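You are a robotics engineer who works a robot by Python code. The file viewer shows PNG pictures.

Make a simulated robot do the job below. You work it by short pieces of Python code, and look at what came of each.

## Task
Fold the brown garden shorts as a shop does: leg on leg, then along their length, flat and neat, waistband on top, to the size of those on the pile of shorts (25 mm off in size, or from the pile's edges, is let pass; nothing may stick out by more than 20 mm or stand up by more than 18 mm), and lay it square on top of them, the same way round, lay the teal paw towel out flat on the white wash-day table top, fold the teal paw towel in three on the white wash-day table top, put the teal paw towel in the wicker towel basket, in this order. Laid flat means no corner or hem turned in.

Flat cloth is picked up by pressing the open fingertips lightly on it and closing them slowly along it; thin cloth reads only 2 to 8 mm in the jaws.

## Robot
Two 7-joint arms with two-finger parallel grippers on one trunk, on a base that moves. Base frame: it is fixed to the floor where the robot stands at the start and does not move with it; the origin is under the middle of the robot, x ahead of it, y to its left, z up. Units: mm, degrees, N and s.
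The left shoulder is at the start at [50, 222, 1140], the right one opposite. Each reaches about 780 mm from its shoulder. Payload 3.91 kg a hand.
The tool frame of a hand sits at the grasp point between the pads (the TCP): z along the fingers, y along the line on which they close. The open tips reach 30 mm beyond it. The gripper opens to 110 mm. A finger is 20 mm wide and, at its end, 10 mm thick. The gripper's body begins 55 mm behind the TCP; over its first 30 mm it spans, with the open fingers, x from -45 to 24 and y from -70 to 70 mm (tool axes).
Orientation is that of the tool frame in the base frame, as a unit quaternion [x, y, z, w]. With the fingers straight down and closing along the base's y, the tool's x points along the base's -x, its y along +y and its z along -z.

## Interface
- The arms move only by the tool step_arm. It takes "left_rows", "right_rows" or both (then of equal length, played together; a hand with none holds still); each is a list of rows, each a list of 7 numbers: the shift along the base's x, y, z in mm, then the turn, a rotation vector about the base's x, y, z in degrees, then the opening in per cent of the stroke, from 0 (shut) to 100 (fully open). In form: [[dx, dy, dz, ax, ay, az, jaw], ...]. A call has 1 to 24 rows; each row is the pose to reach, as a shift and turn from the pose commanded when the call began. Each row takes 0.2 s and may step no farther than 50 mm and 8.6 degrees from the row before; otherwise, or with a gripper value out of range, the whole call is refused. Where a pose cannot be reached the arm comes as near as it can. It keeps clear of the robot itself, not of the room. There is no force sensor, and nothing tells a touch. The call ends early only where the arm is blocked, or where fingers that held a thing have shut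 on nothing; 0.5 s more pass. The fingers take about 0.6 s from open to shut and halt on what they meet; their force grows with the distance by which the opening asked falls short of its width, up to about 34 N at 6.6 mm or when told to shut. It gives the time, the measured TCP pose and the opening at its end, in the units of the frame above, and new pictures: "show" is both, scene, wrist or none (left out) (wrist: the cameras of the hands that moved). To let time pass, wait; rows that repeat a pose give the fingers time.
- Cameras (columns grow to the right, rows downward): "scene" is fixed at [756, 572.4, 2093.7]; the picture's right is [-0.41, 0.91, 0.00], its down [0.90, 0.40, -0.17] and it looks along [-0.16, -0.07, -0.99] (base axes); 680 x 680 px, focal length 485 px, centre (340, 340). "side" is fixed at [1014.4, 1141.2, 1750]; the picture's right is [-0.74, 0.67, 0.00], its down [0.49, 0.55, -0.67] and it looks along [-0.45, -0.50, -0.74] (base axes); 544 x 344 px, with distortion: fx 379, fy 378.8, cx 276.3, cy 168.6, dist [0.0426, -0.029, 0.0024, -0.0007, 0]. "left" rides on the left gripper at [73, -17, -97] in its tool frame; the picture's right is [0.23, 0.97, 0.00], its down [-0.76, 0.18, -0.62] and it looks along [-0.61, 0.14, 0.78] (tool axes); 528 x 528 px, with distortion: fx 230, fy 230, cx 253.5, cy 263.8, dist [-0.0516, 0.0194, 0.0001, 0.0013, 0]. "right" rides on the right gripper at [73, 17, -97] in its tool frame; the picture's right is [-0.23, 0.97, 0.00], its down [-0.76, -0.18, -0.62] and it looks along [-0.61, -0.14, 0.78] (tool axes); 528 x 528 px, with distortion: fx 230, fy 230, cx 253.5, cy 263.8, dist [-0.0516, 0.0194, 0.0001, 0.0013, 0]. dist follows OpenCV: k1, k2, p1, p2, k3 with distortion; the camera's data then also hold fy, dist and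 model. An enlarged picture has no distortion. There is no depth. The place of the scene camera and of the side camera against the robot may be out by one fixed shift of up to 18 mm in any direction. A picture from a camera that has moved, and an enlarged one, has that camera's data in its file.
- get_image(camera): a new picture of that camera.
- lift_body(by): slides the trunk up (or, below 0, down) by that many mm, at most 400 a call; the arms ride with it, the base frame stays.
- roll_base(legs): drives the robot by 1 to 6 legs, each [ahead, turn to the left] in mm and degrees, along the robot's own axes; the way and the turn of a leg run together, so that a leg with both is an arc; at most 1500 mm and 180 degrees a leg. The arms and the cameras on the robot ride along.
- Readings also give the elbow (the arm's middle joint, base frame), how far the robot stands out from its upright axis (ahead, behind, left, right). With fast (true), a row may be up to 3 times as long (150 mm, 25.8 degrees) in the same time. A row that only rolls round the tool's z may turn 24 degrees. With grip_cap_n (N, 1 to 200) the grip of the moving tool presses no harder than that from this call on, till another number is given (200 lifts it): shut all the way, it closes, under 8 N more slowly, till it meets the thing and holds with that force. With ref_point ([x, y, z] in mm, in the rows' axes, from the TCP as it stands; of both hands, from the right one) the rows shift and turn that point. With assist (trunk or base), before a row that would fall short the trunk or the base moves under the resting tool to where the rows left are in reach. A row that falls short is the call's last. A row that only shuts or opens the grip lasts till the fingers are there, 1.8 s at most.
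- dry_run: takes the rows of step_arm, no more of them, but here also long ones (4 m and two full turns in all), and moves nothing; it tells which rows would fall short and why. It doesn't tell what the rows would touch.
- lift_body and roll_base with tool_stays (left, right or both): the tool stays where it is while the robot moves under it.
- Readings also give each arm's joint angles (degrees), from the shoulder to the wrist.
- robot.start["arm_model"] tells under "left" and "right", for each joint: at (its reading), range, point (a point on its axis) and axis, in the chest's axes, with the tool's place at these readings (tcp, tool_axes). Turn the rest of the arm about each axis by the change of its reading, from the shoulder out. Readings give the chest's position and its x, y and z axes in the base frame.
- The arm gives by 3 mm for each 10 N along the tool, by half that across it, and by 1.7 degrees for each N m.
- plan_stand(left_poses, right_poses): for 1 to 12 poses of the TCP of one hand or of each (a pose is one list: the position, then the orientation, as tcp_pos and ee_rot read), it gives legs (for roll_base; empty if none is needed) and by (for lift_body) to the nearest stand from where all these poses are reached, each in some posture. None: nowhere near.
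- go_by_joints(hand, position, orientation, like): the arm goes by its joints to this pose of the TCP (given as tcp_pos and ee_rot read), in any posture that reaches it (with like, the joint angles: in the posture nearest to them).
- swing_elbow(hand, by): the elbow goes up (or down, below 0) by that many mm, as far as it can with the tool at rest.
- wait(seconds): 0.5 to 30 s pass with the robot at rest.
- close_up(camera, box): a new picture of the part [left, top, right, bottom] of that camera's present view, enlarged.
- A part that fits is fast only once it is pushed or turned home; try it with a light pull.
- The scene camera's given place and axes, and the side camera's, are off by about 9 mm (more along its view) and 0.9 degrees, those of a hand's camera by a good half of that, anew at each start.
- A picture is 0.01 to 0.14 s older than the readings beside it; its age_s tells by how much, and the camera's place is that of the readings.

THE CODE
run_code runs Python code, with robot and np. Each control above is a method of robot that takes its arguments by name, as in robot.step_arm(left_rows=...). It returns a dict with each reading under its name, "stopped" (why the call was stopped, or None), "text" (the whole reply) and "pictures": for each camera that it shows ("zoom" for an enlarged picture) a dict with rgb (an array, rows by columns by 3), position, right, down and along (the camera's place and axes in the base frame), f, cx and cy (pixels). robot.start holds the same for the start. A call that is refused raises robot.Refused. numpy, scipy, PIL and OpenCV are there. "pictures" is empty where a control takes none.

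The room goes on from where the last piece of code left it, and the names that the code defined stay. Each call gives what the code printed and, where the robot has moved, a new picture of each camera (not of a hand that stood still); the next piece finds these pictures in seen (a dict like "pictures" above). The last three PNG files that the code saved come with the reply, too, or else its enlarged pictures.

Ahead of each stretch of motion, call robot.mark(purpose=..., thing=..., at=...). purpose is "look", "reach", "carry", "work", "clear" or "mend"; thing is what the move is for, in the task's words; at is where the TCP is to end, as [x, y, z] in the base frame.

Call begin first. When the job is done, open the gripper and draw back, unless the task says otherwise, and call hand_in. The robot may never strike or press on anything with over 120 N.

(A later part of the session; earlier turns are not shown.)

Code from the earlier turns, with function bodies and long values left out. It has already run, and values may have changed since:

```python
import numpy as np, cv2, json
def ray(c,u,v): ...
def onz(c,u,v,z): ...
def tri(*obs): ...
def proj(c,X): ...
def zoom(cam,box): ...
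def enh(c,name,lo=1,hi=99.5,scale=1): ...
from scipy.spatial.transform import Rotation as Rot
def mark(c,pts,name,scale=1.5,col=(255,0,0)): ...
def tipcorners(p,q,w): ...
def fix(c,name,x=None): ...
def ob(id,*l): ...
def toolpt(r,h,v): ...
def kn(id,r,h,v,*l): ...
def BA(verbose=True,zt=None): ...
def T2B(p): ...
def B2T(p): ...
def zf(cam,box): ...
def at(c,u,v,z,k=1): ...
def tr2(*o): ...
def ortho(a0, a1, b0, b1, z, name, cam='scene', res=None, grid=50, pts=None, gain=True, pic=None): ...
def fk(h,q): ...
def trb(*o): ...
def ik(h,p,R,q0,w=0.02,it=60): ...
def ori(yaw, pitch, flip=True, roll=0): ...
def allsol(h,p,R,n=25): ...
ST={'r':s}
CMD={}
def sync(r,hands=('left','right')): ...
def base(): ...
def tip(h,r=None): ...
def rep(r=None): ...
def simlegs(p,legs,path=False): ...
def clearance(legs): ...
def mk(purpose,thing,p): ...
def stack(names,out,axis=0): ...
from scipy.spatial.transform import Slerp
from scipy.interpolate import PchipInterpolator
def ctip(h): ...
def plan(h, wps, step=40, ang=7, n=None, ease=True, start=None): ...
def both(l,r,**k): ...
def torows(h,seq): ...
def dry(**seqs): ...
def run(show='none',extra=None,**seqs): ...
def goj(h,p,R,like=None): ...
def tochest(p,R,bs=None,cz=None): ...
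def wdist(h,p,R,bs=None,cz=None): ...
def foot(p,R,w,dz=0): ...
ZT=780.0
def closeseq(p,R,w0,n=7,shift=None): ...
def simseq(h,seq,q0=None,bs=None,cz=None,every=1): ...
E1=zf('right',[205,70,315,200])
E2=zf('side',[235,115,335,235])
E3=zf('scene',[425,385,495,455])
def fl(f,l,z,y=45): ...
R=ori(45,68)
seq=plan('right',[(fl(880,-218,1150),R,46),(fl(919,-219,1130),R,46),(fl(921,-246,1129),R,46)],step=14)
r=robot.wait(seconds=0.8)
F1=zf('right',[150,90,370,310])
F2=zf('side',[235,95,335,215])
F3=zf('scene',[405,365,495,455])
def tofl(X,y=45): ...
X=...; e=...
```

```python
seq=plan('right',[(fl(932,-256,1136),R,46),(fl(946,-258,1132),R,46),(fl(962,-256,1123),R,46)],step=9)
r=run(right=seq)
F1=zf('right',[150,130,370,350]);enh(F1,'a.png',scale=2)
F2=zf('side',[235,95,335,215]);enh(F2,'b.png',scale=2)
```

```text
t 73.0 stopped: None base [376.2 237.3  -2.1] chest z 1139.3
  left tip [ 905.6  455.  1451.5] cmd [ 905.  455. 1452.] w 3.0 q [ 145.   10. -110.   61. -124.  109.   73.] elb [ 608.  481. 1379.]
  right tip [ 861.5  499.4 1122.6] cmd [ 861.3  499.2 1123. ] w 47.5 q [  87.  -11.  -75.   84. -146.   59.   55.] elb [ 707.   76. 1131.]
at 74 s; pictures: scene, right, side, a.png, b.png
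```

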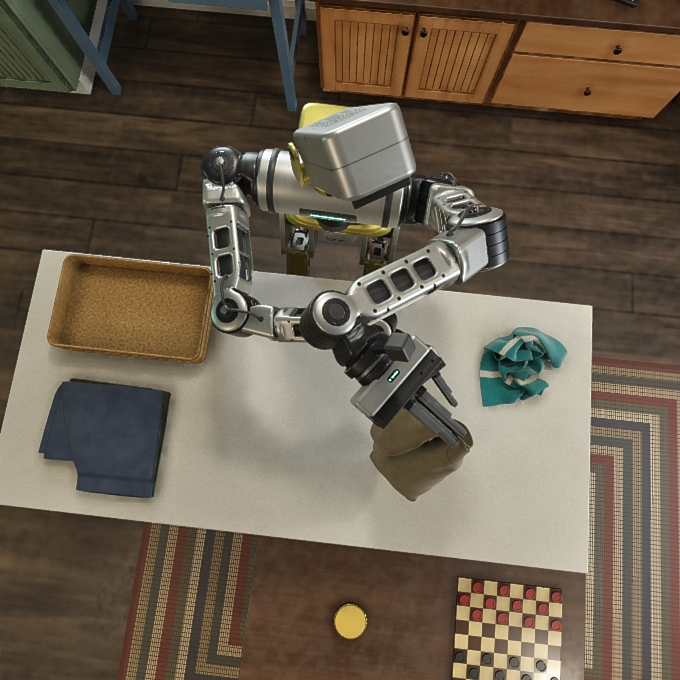

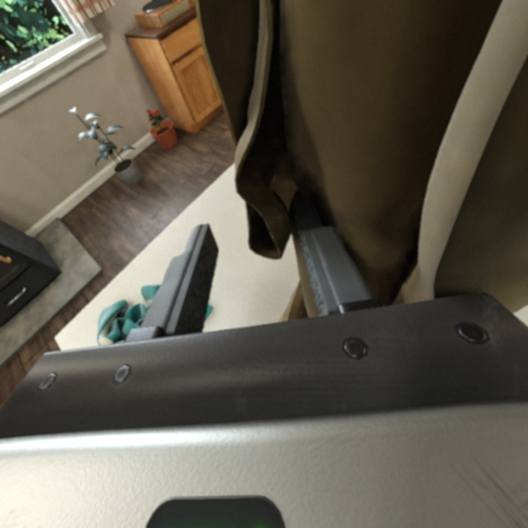

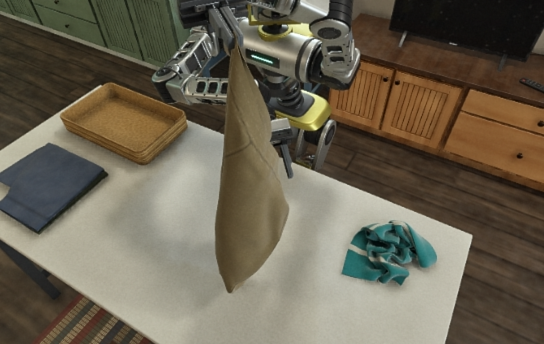

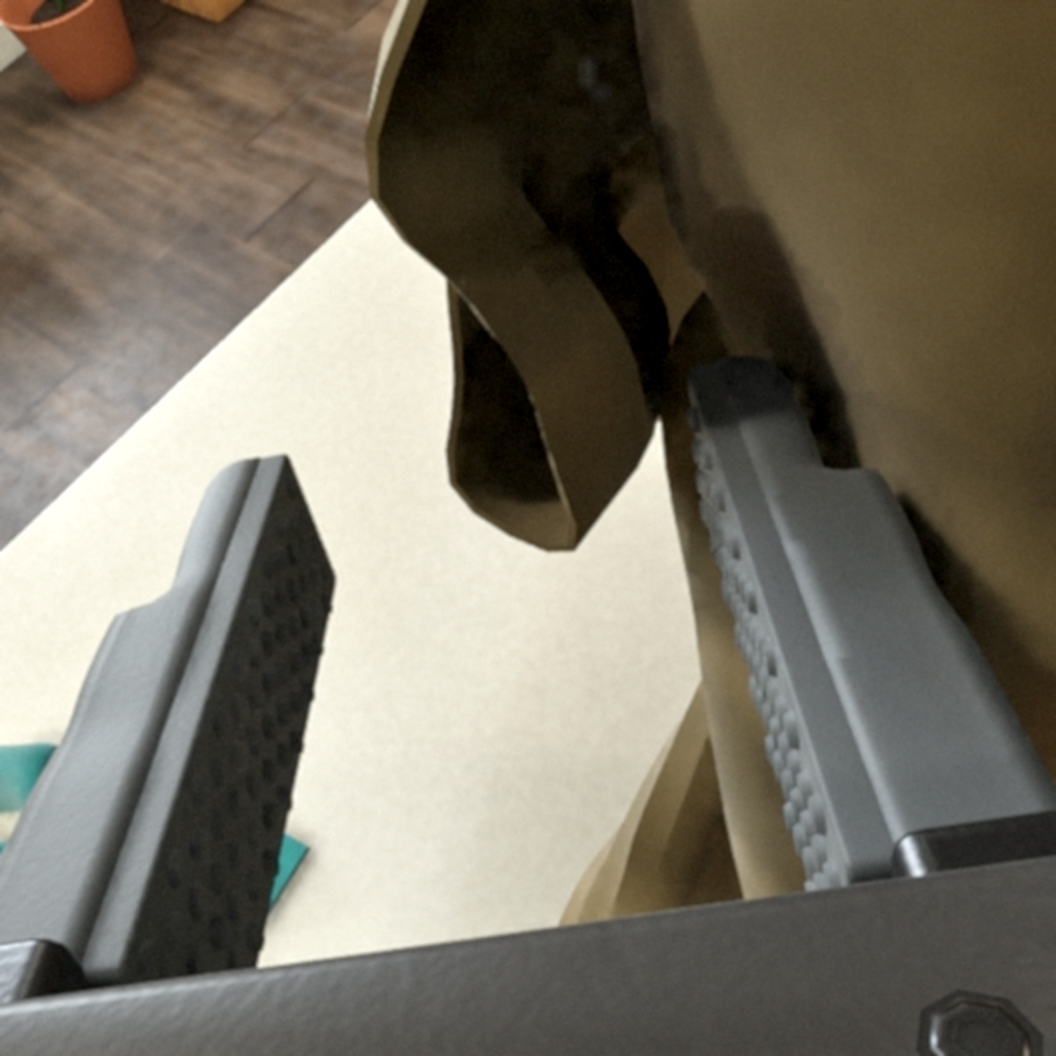

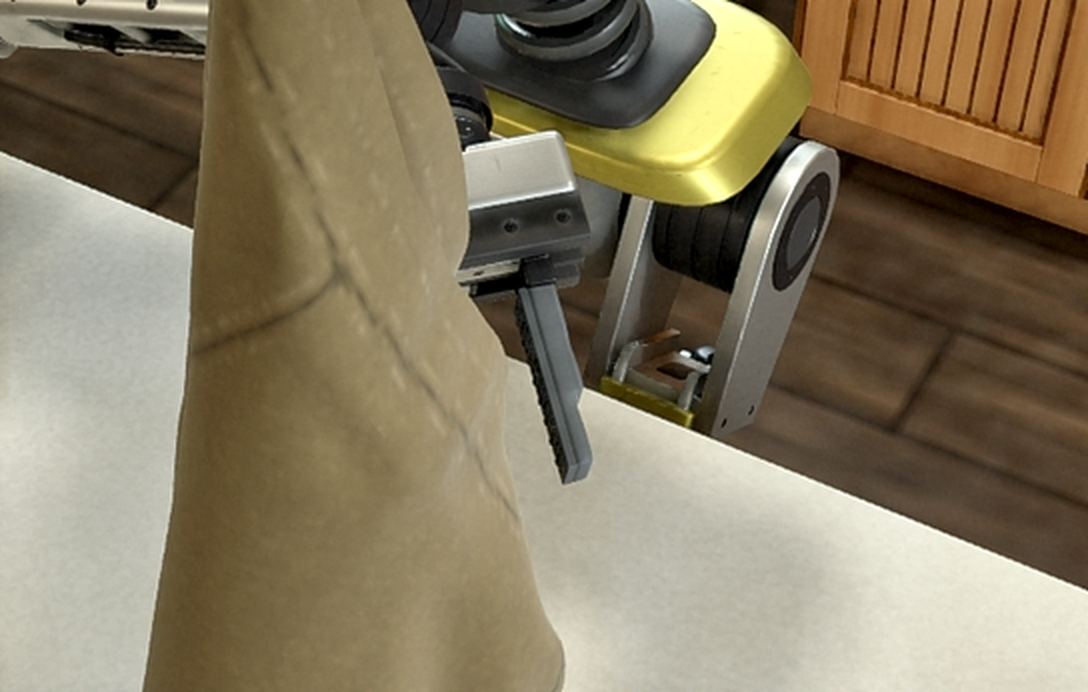

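```python
def intool(h,X,r=None):
    r=r or ST['r'];return Rot.from_quat(r[h+'_ee_rot']).inv().apply(np.array(X)-r[h+'_tcp_pos']).round()
for q in((575,547),(660,415),(450,480),(372,190)):
    p,d=ray(F1,q[0]/2,q[1]/2);print(q,[(list(tofl(p+d*t)),list(intool('right',p+d*t))) for t in(110,125,140,155,170)])
X,e=tri((F1,372/2,150/2),(F2,503/2,355/2));print(tofl(X),e)
```

```text
(575, 547) [([np.float64(938.0), np.float64(-266.0), np.float64(1141.0)], [np.float64(7.0), np.float64(9.0), np.float64(0.0)]), ([np.float64(946.0), np.float64(-265.0), np.float64(1128.0)], [np.float64(-1.0), np.float64(9.0), np.float64(13.0)]), ([np.float64(954.0), np.float64(-264.0), np.float64(1116.0)], [np.float64(-9.0), np.float64(8.0), np.float64(25.0)]), ([np.float64(963.0), np.float64(-263.0), np.float64(1104.0)], [np.float64(-17.0), np.float64(7.0), np.float64(38.0)]), ([np.float64(971.0), np.float64(-262.0), np.float64(1091.0)], [np.float64(-26.0), np.float64(6.0), np.float64(50.0)])]
(660, 415) [([np.float64(947.0), np.float64(-276.0), np.float64(1147.0)], [np.float64(17.0), np.float64(20.0), np.float64(6.0)]), ([np.float64(956.0), np.float64(-277.0), np.float64(1136.0)], [np.float64(10.0), np.float64(21.0), np.float64(19.0)]), ([np.float64(966.0), np.float64(-277.0), np.float64(1125.0)], [np.float64(3.0), np.float64(21.0), np.float64(33.0)]), ([np.float64(976.0), np.float64(-278.0), np.float64(1113.0)], [np.float64(-4.0), np.float64(22.0), np.float64(46.0)]), ([np.float64(985.0), np.float64(-279.0), np.float64(1102.0)], [np.float64(-11.0), np.float64(23.0), np.float64(59.0)])]
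(450, 480) [([np.float64(944.0), np.float64(-254.0), np.float64(1147.0)], [np.float64(16.0), np.float64(-2.0), np.float64(4.0)]), ([np.float64(953.0), np.float64(-252.0), np.float64(1135.0)], [np.float64(8.0), np.float64(-4.0), np.float64(17.0)]), ([np.float64(963.0), np.float64(-250.0), np.float64(1124.0)], [np.float64(1.0), np.float64(-6.0), np.float64(30.0)]), ([np.float64(972.0), np.float64(-247.0), np.float64(1112.0)], [np.float64(-6.0), np.float64(-9.0), np.float64(43.0)]), ([np.float64(981.0), np.float64(-245.0), np.float64(1101.0)], [np.float64(-13.0), np.float64(-11.0), np.float64(56.0)])]
(372, 190) [([np.float64(963.0), np.float64(-253.0), np.float64(1167.0)], [np.float64(42.0), np.float64(-3.0), np.float64(14.0)]), ([np.float64(975.0), np.float64(-251.0), np.float64(1159.0)], [np.float64(38.0), np.float64(-5.0), np.float64(28.0)]), ([np.float64(987.0), np.float64(-248.0), np.float64(1150.0)], [np.float64(35.0), np.float64(-8.0), np.float64(43.0)]), ([np.float64(999.0), np.float64(-246.0), np.float64(1141.0)], [np.float64(31.0), np.float64(-10.0), np.float64(57.0)]), ([np.float64(1011.0), np.float64(-243.0), np.float64(1132.0)], [np.float64(27.0), np.float64(-13.0), np.float64(71.0)])]
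[ 949. -255. 1181.] [2.4, 2.4]
at 74 s; pictures: none, as the robot has not moved
```

```python
seq=plan('right',[(fl(985,-257,1120),R,46)],step=9)
r=run(right=seq)
F1=zf('right',[150,130,370,350]);enh(F1,'a.png',scale=1.5)
r=run(right=closeseq(fl(985,-257,1120),R,46,4,shift=fl(0,-4,0)))
F1=zf('right',[150,100,370,350]);enh(F1,'b.png',scale=1.5)
F2=zf('side',[235,95,335,215]);enh(F2,'c.png',scale=2)
```

```text
t 76.8 stopped: None base [376.2 237.3  -2.1] chest z 1139.3
  left tip [ 905.6  455.  1451.7] cmd [ 905.  455. 1452.] w 3.0 q [ 145.   10. -110.   61. -124.  109.   73.] elb [ 608.  481. 1379.]
  right tip [ 878.2  514.7 1119.9] cmd [ 878.2  514.8 1120. ] w 47.5 q [  88.  -14.  -75.   77. -146.   56.   53.] elb [ 704.   92. 1132.]
t 83.6 stopped: None base [376.2 237.3  -2.1] chest z 1139.3
  left tip [ 905.6  455.  1451.7] cmd [ 905.  455. 1452.] w 3.0 q [ 145.   10. -110.   61. -124.  109.   73.] elb [ 608.  481. 1379.]
  right tip [ 881.6  511.9 1120. ] cmd [ 881.1  511.9 1120. ] w 3.8 q [  88.  -13.  -75.   77. -145.   55.   52.] elb [ 704.   90. 1132.]
at 84 s; pictures: scene, right, side, a.png, b.png, c.png
```

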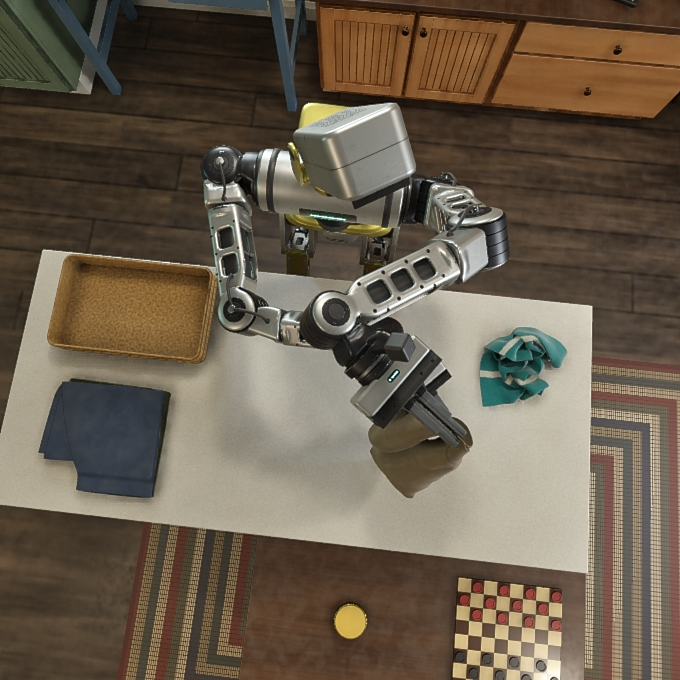

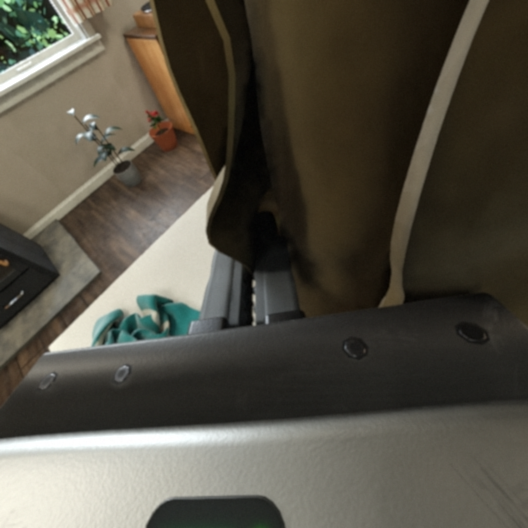

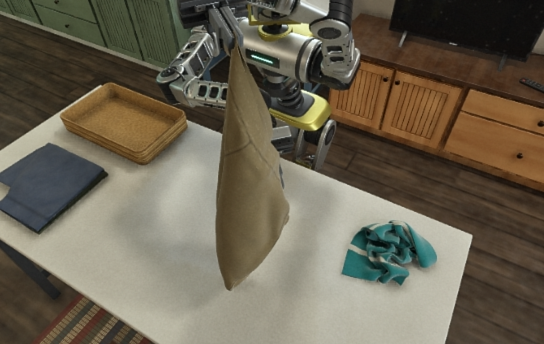

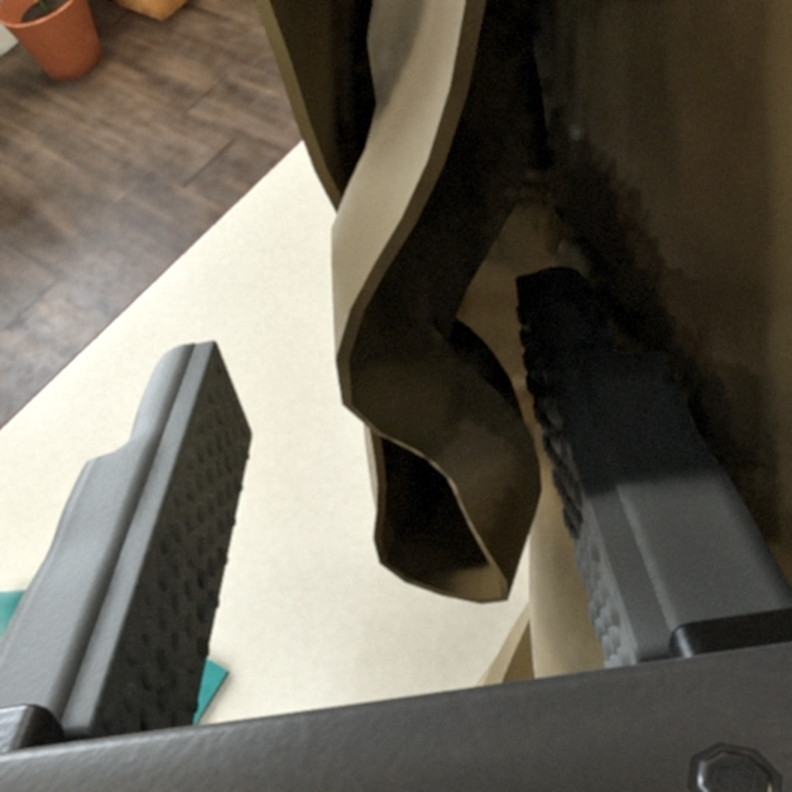

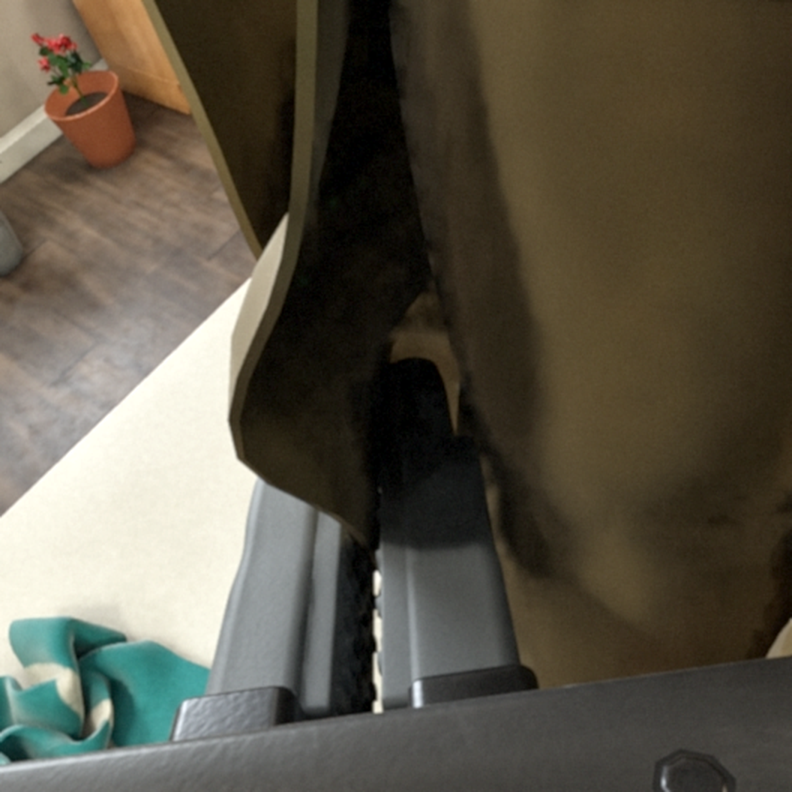

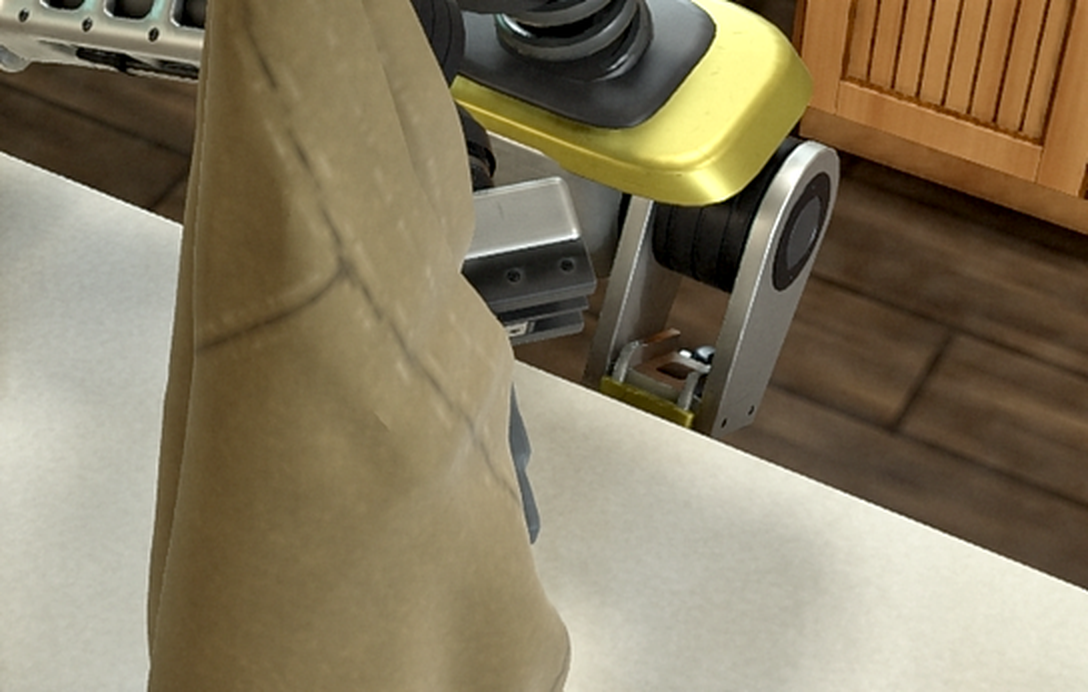

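```python
def tl_(psi,d,t):
    # fingers down with the camera towards psi, then tilted by t so that they point towards heading d
    ax=np.array([np.sin(np.radians(d)),-np.cos(np.radians(d)),0])
    return Rot.from_rotvec(ax*np.radians(t))*ori(psi,0)
print(tl_(20,20,40).as_matrix().round(2),ori(20,40).as_matrix().round(2))
WL=[([930,470,1400],tl_(62,50,62),0),([940,470,1330],tl_(80,45,42),0),([880,470,1280],tl_(100,25,28),0),([790,435,1270],tl_(115,-10,25),0)]
WR=[([810,470,1140],tl_(42,42,58),0),([735,350,1190],tl_(55,35,42),0),([750,175,1255],tl_(75,30,32),0),([790,95,1270],tl_(90,20,25),0)]
def sync2(WL,WR,step=32,ang=6.5):
    # both hands pass their way points at the same time
    H={'left':WL,'right':WR};D=[];dat={}
    for h,W in H.items():
        P=[ctip(h)];Rs=[CMD[h][1]];ww=[CMD[h][2]]
        for p,R,w in W: P.append(P[-1] if p is None else np.array(p,float));Rs.append(Rs[-1] if R is None else R);ww.append(ww[-1] if w is None else w)
        dat[h]=(P,Rs,ww)
        D.append([max(np.linalg.norm(P[i+1]-P[i])/step,np.degrees((Rs[i+1]*Rs[i].inv()).magnitude())/ang,abs(ww[i+1]-ww[i])/40,1e-3) for i in range(len(W))])
    t=np.r_[0,np.cumsum(np.max(D,0))];N=int(np.ceil(t[-1]*1.05))+1
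    v=np.minimum(1,np.minimum(np.arange(1,N+1),np.arange(N,0,-1))/2.2);u=np.clip(np.cumsum(v)/v.sum()*t[-1],0,t[-1])
    out={}
    for h,(P,Rs,ww) in dat.items():
        pp=PchipInterpolator(t,np.array(P))(u);rr=Slerp(t,Rot.concatenate(Rs))(u);w=np.interp(u,t,ww)
        out[h]=[(pp[i],rr[i],w[i]) for i in range(N)]
    return out
def dists(sq): print([round(np.linalg.norm(a[0]-b[0])) for a,b in zip(sq['left'],sq['right'])])
sq=sync2(WL,WR);dists(sq)
for h in sq: print(simseq(h,sq[h],every=3))
dry(**sq)
```

```text
[[ 0.72  0.34  0.6 ]
 [ 0.26 -0.94  0.22]
 [ 0.64  0.   -0.77]] [[ 0.72  0.34  0.6 ]
 [ 0.26 -0.94  0.22]
 [ 0.64  0.   -0.77]]
[329, 314, 300, 288, 278, 272, 271, 273, 276, 277, 279, 285, 294, 305, 318, 330, 335, 336, 338, 340]
[[ 145.   10. -110.   60. -123.  110.   74.    0.  227.  255.  238.]
 [ 140.   13. -103.   55. -116.  109.   81.    0.  241.  271.  224.]
 [ 136.   15.  -99.   53. -110.  111.   93.    0.  255.  280.  208.]
 [ 133.   19.  -94.   54. -104.  112.  106.    0.  263.  300.  194.]
 [ 133.   27.  -92.   65.  -95.  112.  124.    0.  251.  341.  185.]
 [ 133.   37.  -88.   78.  -86.  112.  143.    0.  232.  385.  171.]
 [ 135.   46.  -83.   93.  -73.  109.  167.    0.  205.  422.  159.]
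 [ 144.   47.  -94.   96.  -66.  103.  169.    0.  178.  427.  175.]]
[[  88.  -13.  -75.   80. -145.   59.   53.    0.  336. -137.   -4.]
 [  93.  -10.  -71.   92. -135.   76.   57.    0.  338. -150.   22.]
 [ 100.   -5.  -64.  103. -119.   92.   52.    0.  338. -176.   62.]
 [ 105.    3.  -56.  107. -104.  103.   41.    0.  335. -219.   89.]
 [ 107.   13.  -48.  107.  -92.  111.   23.    0.  327. -277.   97.]
 [ 113.   26.  -51.  102.  -81.  112.    3.    0.  297. -339.  119.]
 [ 120.   33.  -62.   93.  -77.  112.  -23.    0.  270. -368.  139.]
 [ 121.   33.  -64.   91.  -77.  112.  -27.    0.  267. -371.  142.]]
dry: every row is in reach
at 84 s; pictures: scene, side
```

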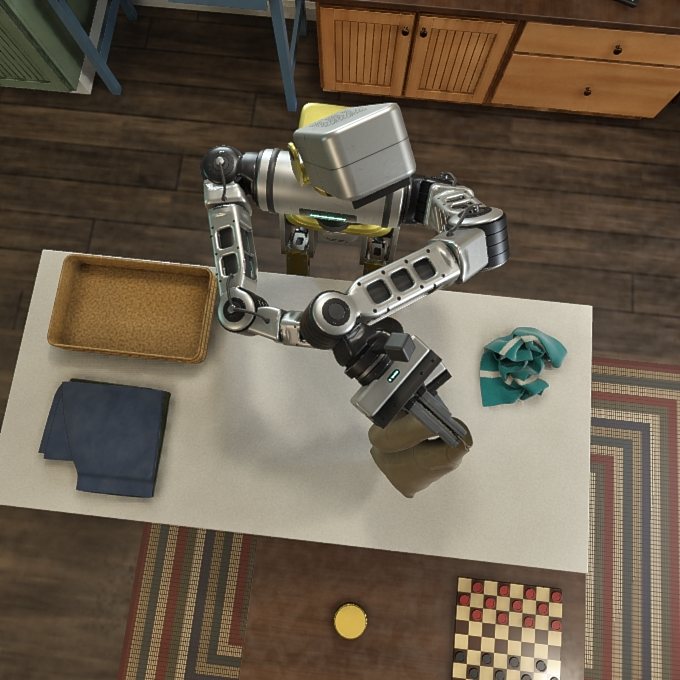

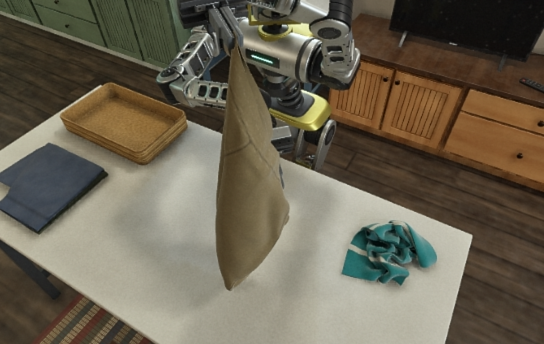

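```python
WL=[([935,470,1405],tl_(60,50,66),0),([950,470,1340],tl_(72,40,50),0),([895,470,1290],tl_(88,20,42),0),([830,430,1275],tl_(102,0,40),0)]
WR=[([800,455,1140],tl_(42,42,60),0),([735,335,1190],tl_(52,35,48),0),([770,175,1255],tl_(72,25,42),0),([830,100,1275],tl_(88,15,38),0)]
sq=sync2(WL,WR);dists(sq)
t=dry(**sq)
assert 'every row' in t
mk('work','brown garden shorts',[815,265,1295])
r=run(**sq)
r=robot.wait(seconds=1.0);ST['r']=r
C1=zf('side',[70,0,340,270]);mark(C1,[[0,0,0]],'a.png',2)
C2=zf('scene',[170,290,450,480]);mark(C2,[[0,0,0]],'b.png',1.6)
```

```text
[330, 316, 306, 298, 292, 289, 290, 293, 295, 295, 296, 300, 306, 316, 326, 330, 330, 329, 330]
dry: every row is in reach
t 88.1 stopped: None base [376.2 237.3  -2.1] chest z 1140.4
  left tip [ 830.   429.7 1275.3] cmd [ 830.  430. 1275.] w 3.0 q [134.  47. -82. 102. -86. 101. 159.] elb [ 594.  657. 1292.]
  right tip [ 830.1   99.6 1274.1] cmd [ 830.  100. 1275.] w 3.8 q [121.  36. -67.  96. -87. 101. -26.] elb [ 623. -154. 1276.]
at 90 s; pictures: scene, right, left, side, a.png, b.png
```

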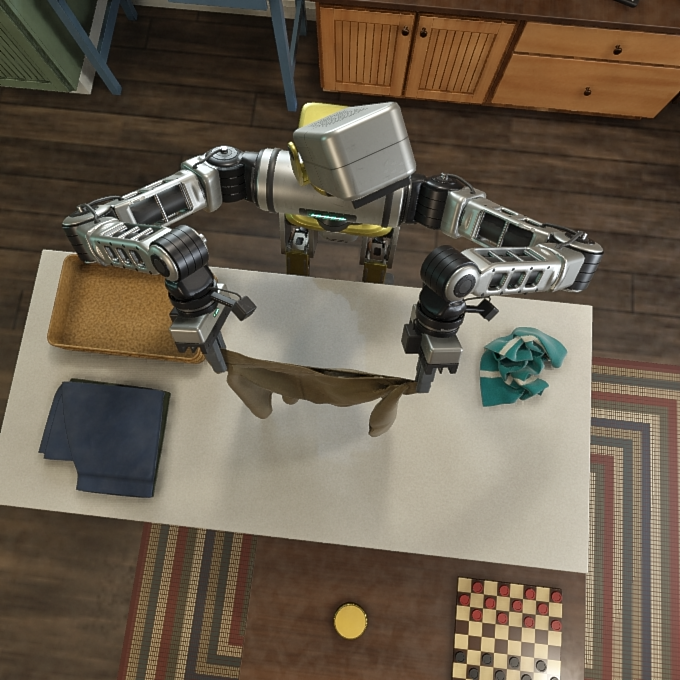

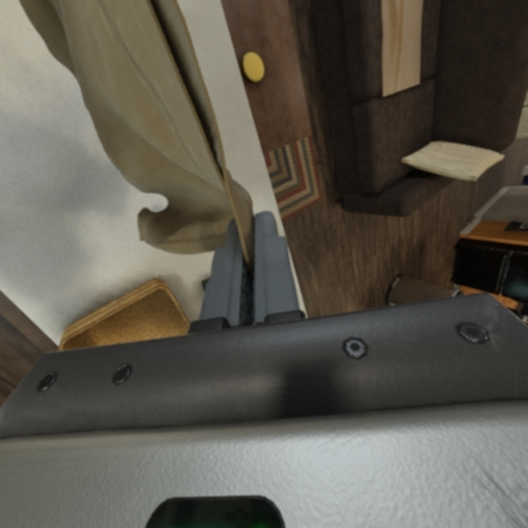

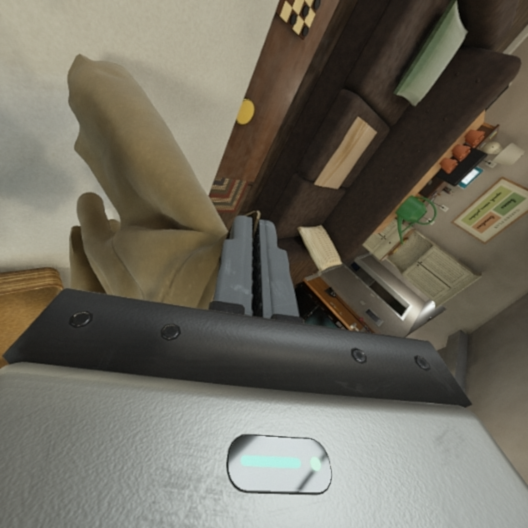

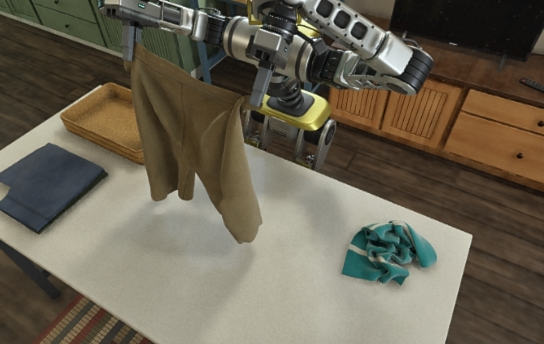

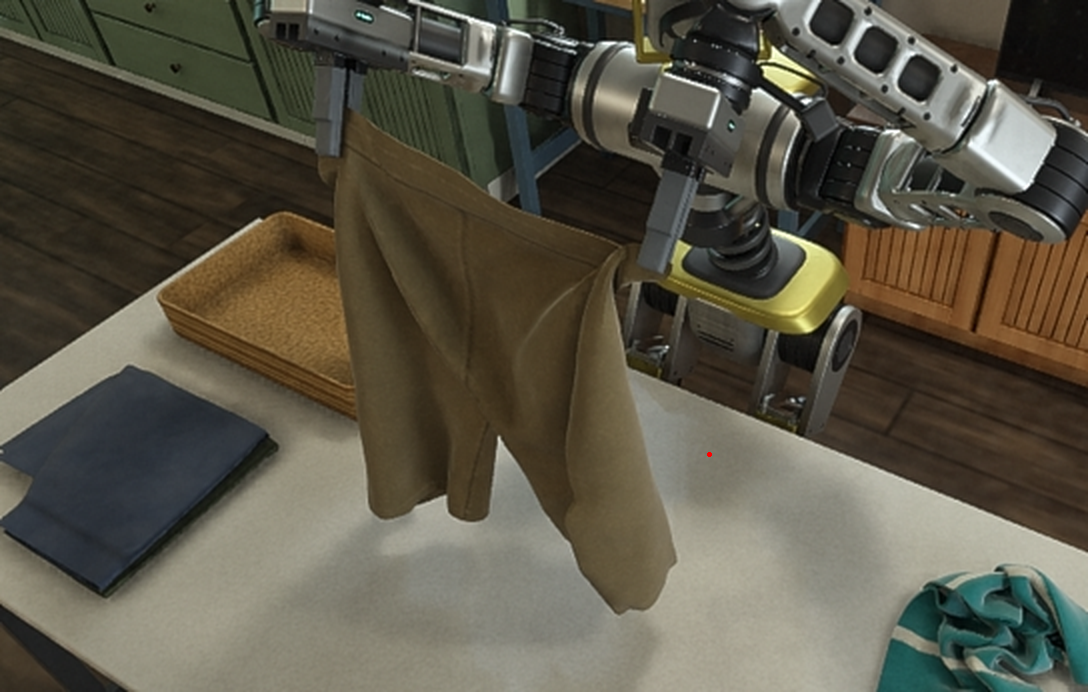

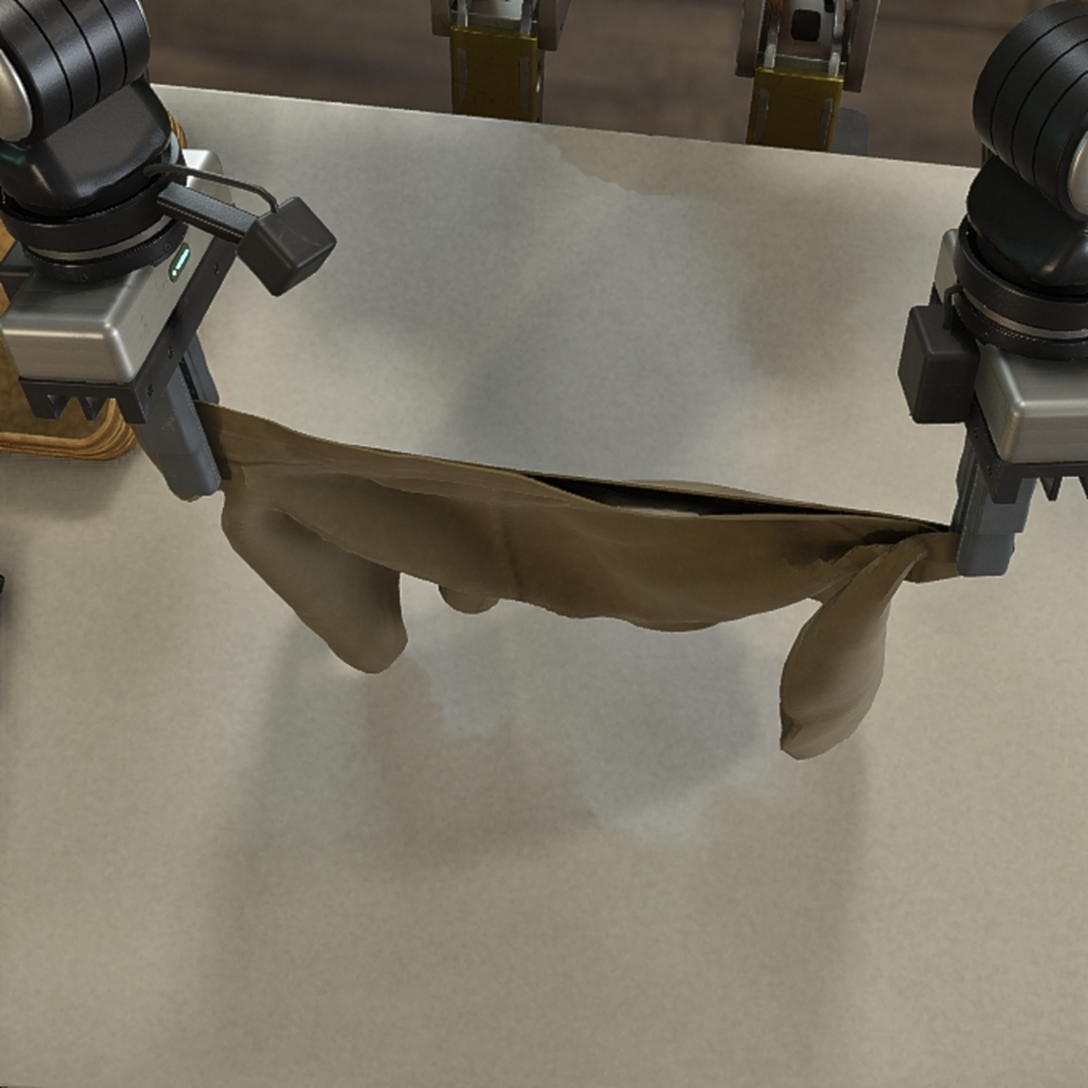

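```python
print('L flap',tr2((C1,622,612,2),(C2,795,757,1.6)),'R flap',tr2((C1,385,518,2),(C2,372,672,1.6)),'R inner',tr2((C1,470,520,2),(C2,470,612,1.6)))
def onplane_a(c,u,v,a,k=1):
    p,d=ray(c,u/k,v/k);p=B2T(p);d=B2T(d);return (p+d*(a-p[0])/d[0]).round()
print('crotch',onplane_a(C1,497,435,830,2),'band mid',onplane_a(C1,466,185,825,2),'band line',onplane_a(C1,466,212,828,2),'R corner',onplane_a(C1,350,110,812,2))
G1=zf('side',[200,55,280,125]);enh(G1,'a.png',scale=2)
G2=zf('scene',[370,350,450,410]);enh(G2,'b.png',scale=1.3)
```

```text
L flap (array([913.2, 401.3, 878.1]), [18.6, 18.6]) R flap (array([910.7, 108.9, 856.1]), [10.6, 10.6]) R inner (array([857.4, 169.4, 826.8]), [0.6, 0.6])
crotch [830. 218. 975.] band mid [ 825.  248. 1290.] band line [ 828.  244. 1264.] R corner [ 812.  116. 1315.]
at 94 s; pictures: a.png, b.png
```

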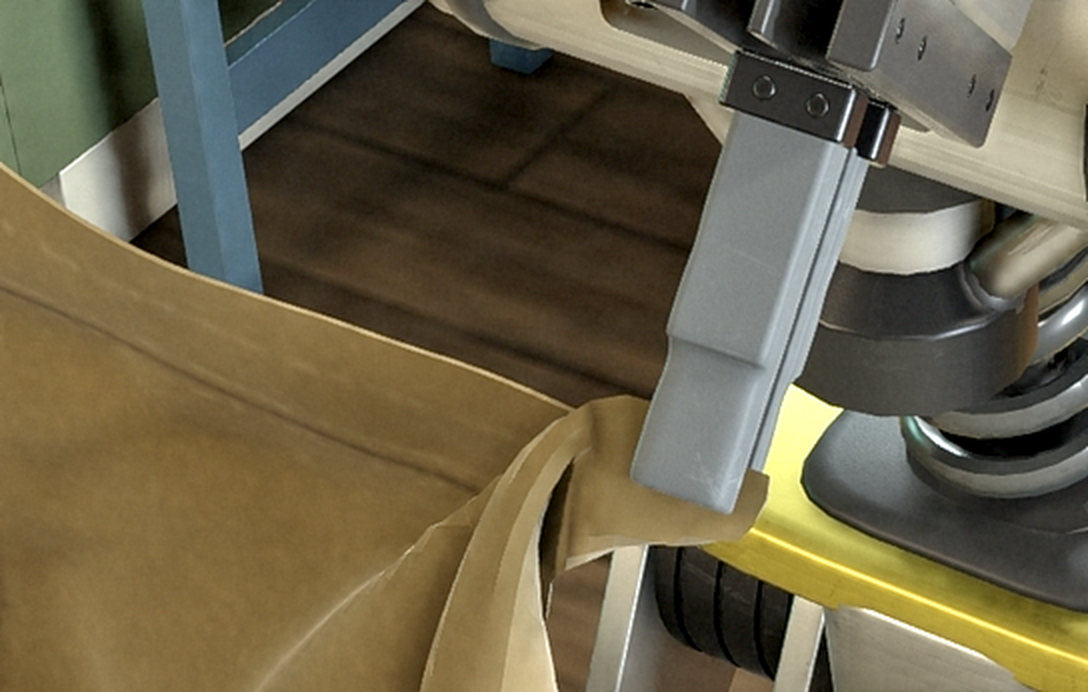

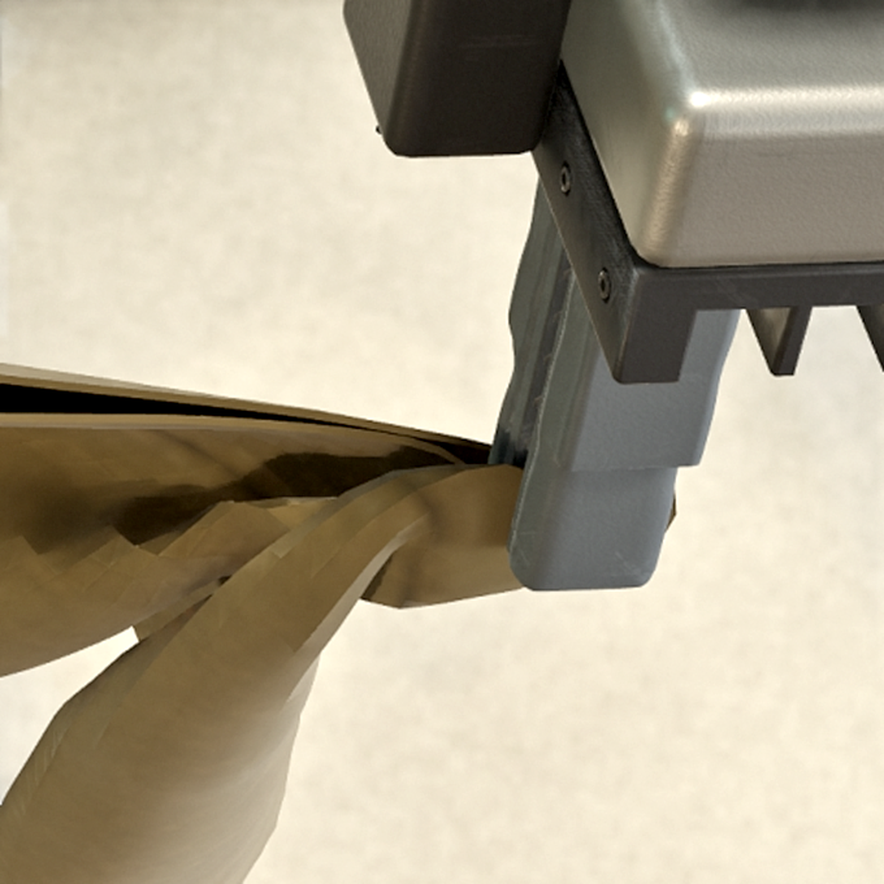

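```python
bl,br=440,108
path=[(1000,1280,55),(1105,1268,62),(1085,1238,60),(930,1105,52),(780,965,42),(655,850,32)]
WL=[([a,bl,z+12],tl_(95,0,t),0) for a,z,t in path]
WR=[([a,br,z-8],tl_(88,5,t),0) for a,z,t in path]
sq=sync2(WL,WR,step=36);print(len(sq['left']))
for h in sq: print(simseq(h,sq[h],every=4))
dry(**sq)
```

```text
28
[[ 133.   47.  -83.  101.  -88.   99.  157.    0.  207.  426.  151.]
 [ 127.   40.  -88.   84. -103.   81.  141.    0.  242.  400.  143.]
 [ 117.   28.  -91.   56. -110.   61.  131.    0.  292.  343.  125.]
 [ 115.   46.  -94.   94. -116.   68.  151.    0.  252.  421.   94.]
 [ 113.   58.  -96.  122. -120.   75.  165.    0.  211.  464.   66.]
 [  76.   64.  -68.  141. -128.   90.  169.    6.  194.  482.  -27.]
 [  53.   59.  -61.  141. -129.   98.  169.   64.  190.  469.  -92.]
 [  33.   53.  -58.  141. -144.  102.  169.   84.  164.  449. -157.]]
[[ 120.   35.  -68.   95.  -90.   99.  -28.    0.  265. -379.  135.]
 [ 116.   28.  -76.   80. -109.   82.  -37.    0.  293. -343.  125.]
 [ 110.   14.  -80.   50. -116.   60.  -49.    0.  324. -277.  104.]
 [ 105.   31.  -83.   89. -122.   70.  -27.    0.  305. -360.   69.]
 [ 100.   41.  -86.  117. -126.   78.  -11.    0.  282. -404.   42.]
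 [  92.   46.  -91.  137. -133.   85.    3.    0.  273. -421.    8.]
 [  80.   39.  -99.  141. -139.   93.   14.   31.  290. -393.  -44.]
 [  69.   33. -108.  141. -149.   99.   22.   43.  292. -367.  -98.]]
dry: left hand would fall short: row 19, 20, 21, 22, 23, 24 (row 19: joint 4, 7 at its end (1 is at the shoulder); short by 20.0 mm and 1.0 degrees; the last pose is in reach with the trunk moved by 100.0 mm; with assist the robot looks for a place from which the rows are in reach)
right hand would fall short: row 21, 22, 23, 24 (row 21: joint 4 at its end (1 is at the shoulder); short by 23.0 mm and 1.0 degrees; the last pose is in reach with the trunk moved by 50.0 mm; with assist the robot looks for a place from which the rows are in reach)
at 94 s; pictures: scene, side
```

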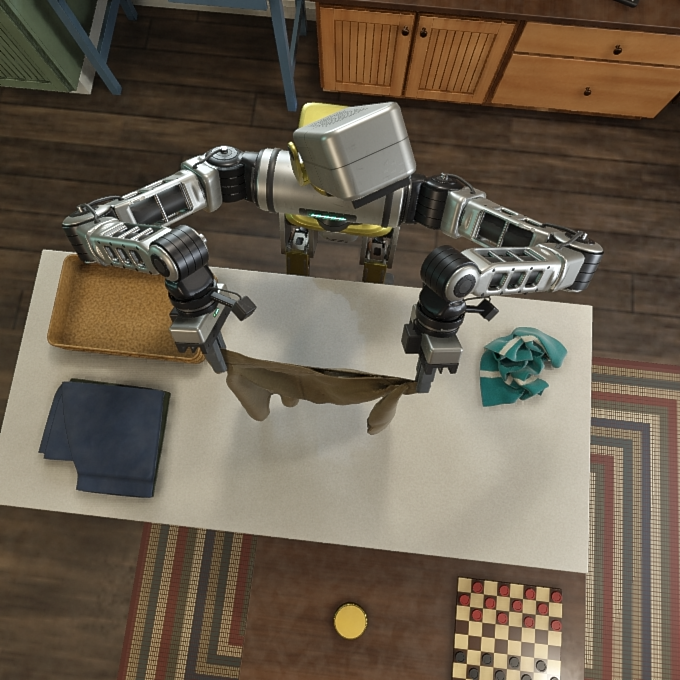

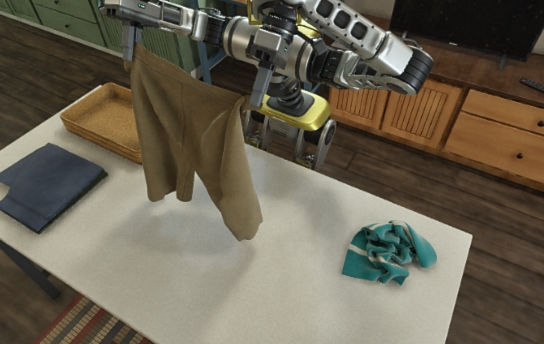

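```python
path=[(1000,1280,55),(1105,1268,62),(1085,1238,60),(930,1105,48),(770,965,28)]
WL=[([a,bl,z+10],tl_(ps,0,t),0) for (a,z,t),ps in zip(path,(100,100,100,92,82))]
WR=[([a,br,z-8],tl_(88,5,t),0) for a,z,t in path]
sq=sync2(WL,WR,step=38);print(len(sq['left']))
t=dry(**sq)
assert 'every row' in t
mk('work','brown garden shorts',[550,275,820])
r=run(**sq)
C1=zf('side',[70,90,340,344]);mark(C1,[[0,0,0]],'a.png',2)
C2=zf('scene',[170,290,470,560]);mark(C2,[[0,0,0]],'b.png',1.5)
```

```text
22
dry: every row is in reach
t 98.6 stopped: None base [376.2 237.3  -2.1] chest z 1139.7
  left tip [769.8 440.  975.2] cmd [770. 440. 975.] w 3.0 q [ 107.   66. -101.  140. -109.   82.  161.] elb [ 578.  715. 1177.]
  right tip [769.7 107.8 956.7] cmd [770. 108. 957.] w 3.8 q [  91.   44.  -88.  134. -116.   88.    0.] elb [ 636. -188. 1143.]
at 99 s; pictures: scene, right, left, side, a.png, b.png
```

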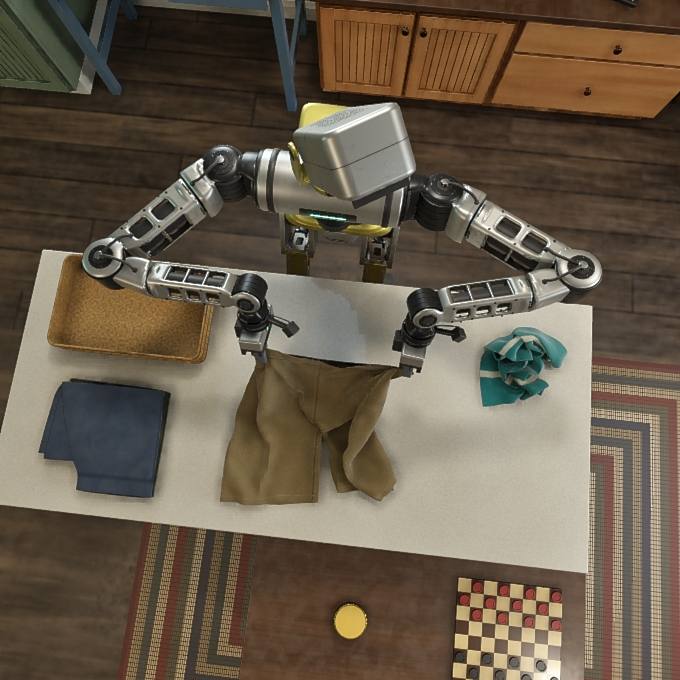

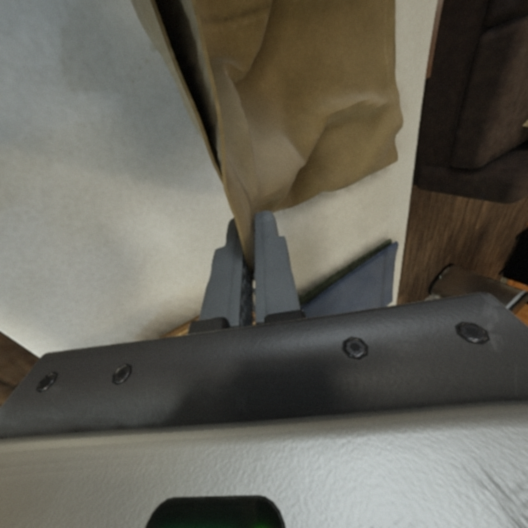

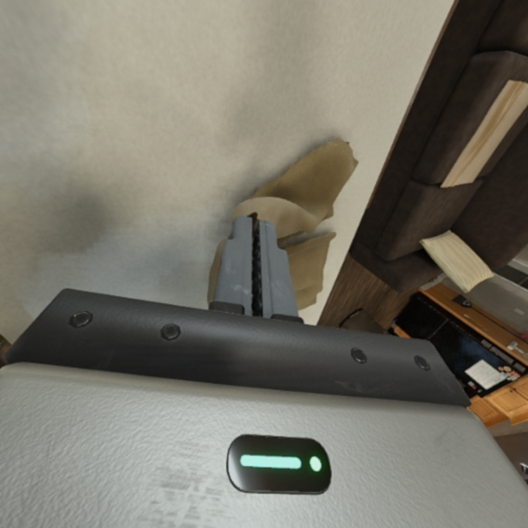

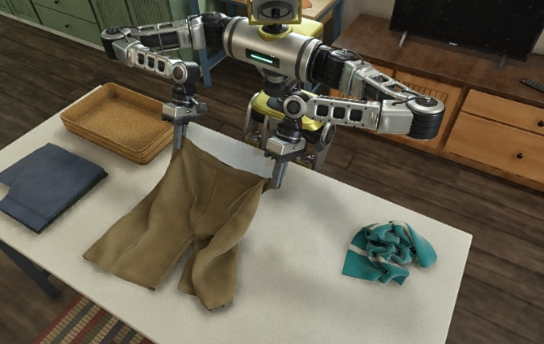

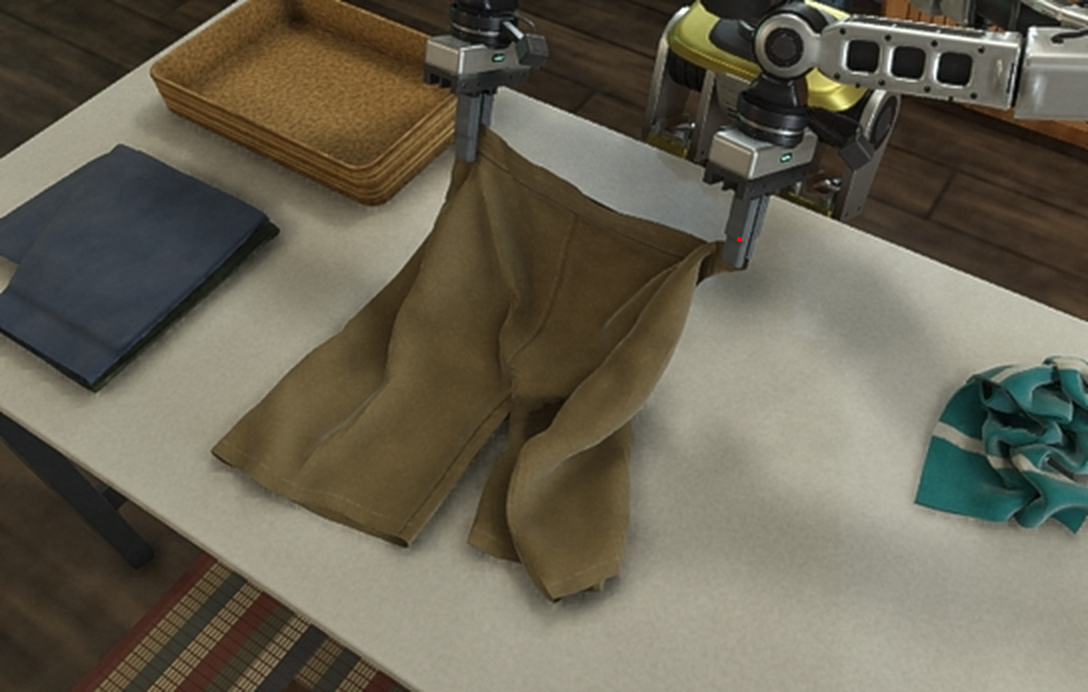

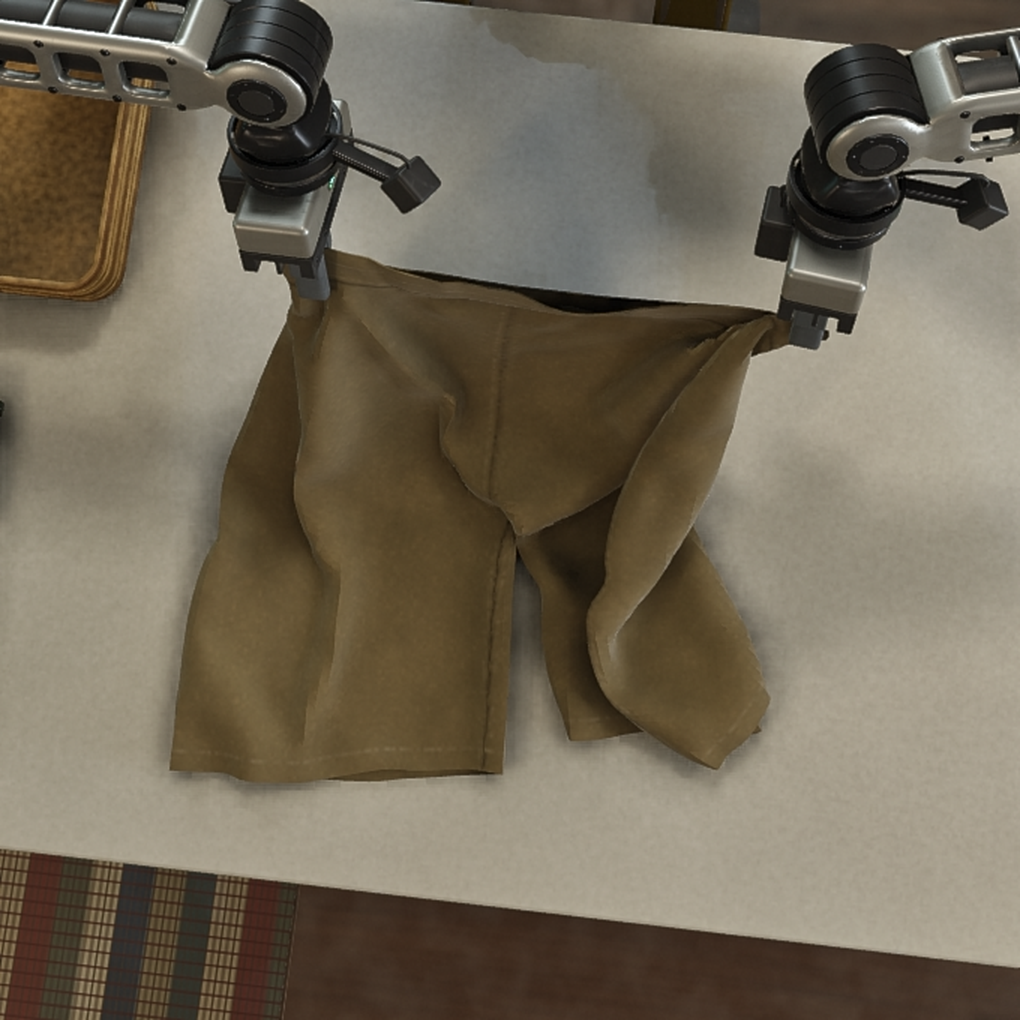

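```python
mk('work','brown garden shorts',[545,275,825])
r=robot.roll_base(legs=[[-165,0]]);sync(r);rep()
sq=sync2([([565,446,880],tl_(80,0,18),0),([548,448,800],tl_(78,0,12),0)],[([572,114,870],tl_(89,5,26),0),([566,112,797],tl_(90,0,28),0)],step=30)
dists(sq);t=dry(**sq)
assert 'every row' in t
r=run(**sq)
_=ortho(480,1120,-60,600,ZT+4,'a.png',res=.65)
C1=zf('side',[100,100,360,310]);mark(C1,[[0,0,0]],'b.png',2)
```

```text
t 101.0 stopped: None base [204.9 239.8  -2.3] chest z 1139.7
  left tip [602.6 445.6 975.7] cmd [602.6 445.6 975.7] w 3.0 q [ 107.   66. -100.  140. -109.   82.  161.] elb [ 411.  721. 1177.]
  right tip [602.  113.4 956.9] cmd [602.  113.4 956.9] w 3.8 q [  91.   44.  -88.  134. -116.   88.    0.] elb [ 468. -182. 1144.]
[332, 332, 332, 332, 333, 334, 336, 336]
dry: every row is in reach
t 103.3 stopped: None base [205.2 243.9  -2.1] chest z 1139.1
  left tip [547.3 448.1 800.7] cmd [548. 448. 800.] w 3.0 q [  85.   61. -115.  134. -125.   69.  161.] elb [ 431.  710. 1118.]
  right tip [565.2 112.6 798. ] cmd [566. 112. 797.] w 3.8 q [  71.   41. -107.  132. -148.   82.    9.] elb [ 465. -168. 1058.]
a.png a=1120-0.650*row, b=600-0.650*col
at 103 s; pictures: scene, right, left, side, a.png, b.png
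```

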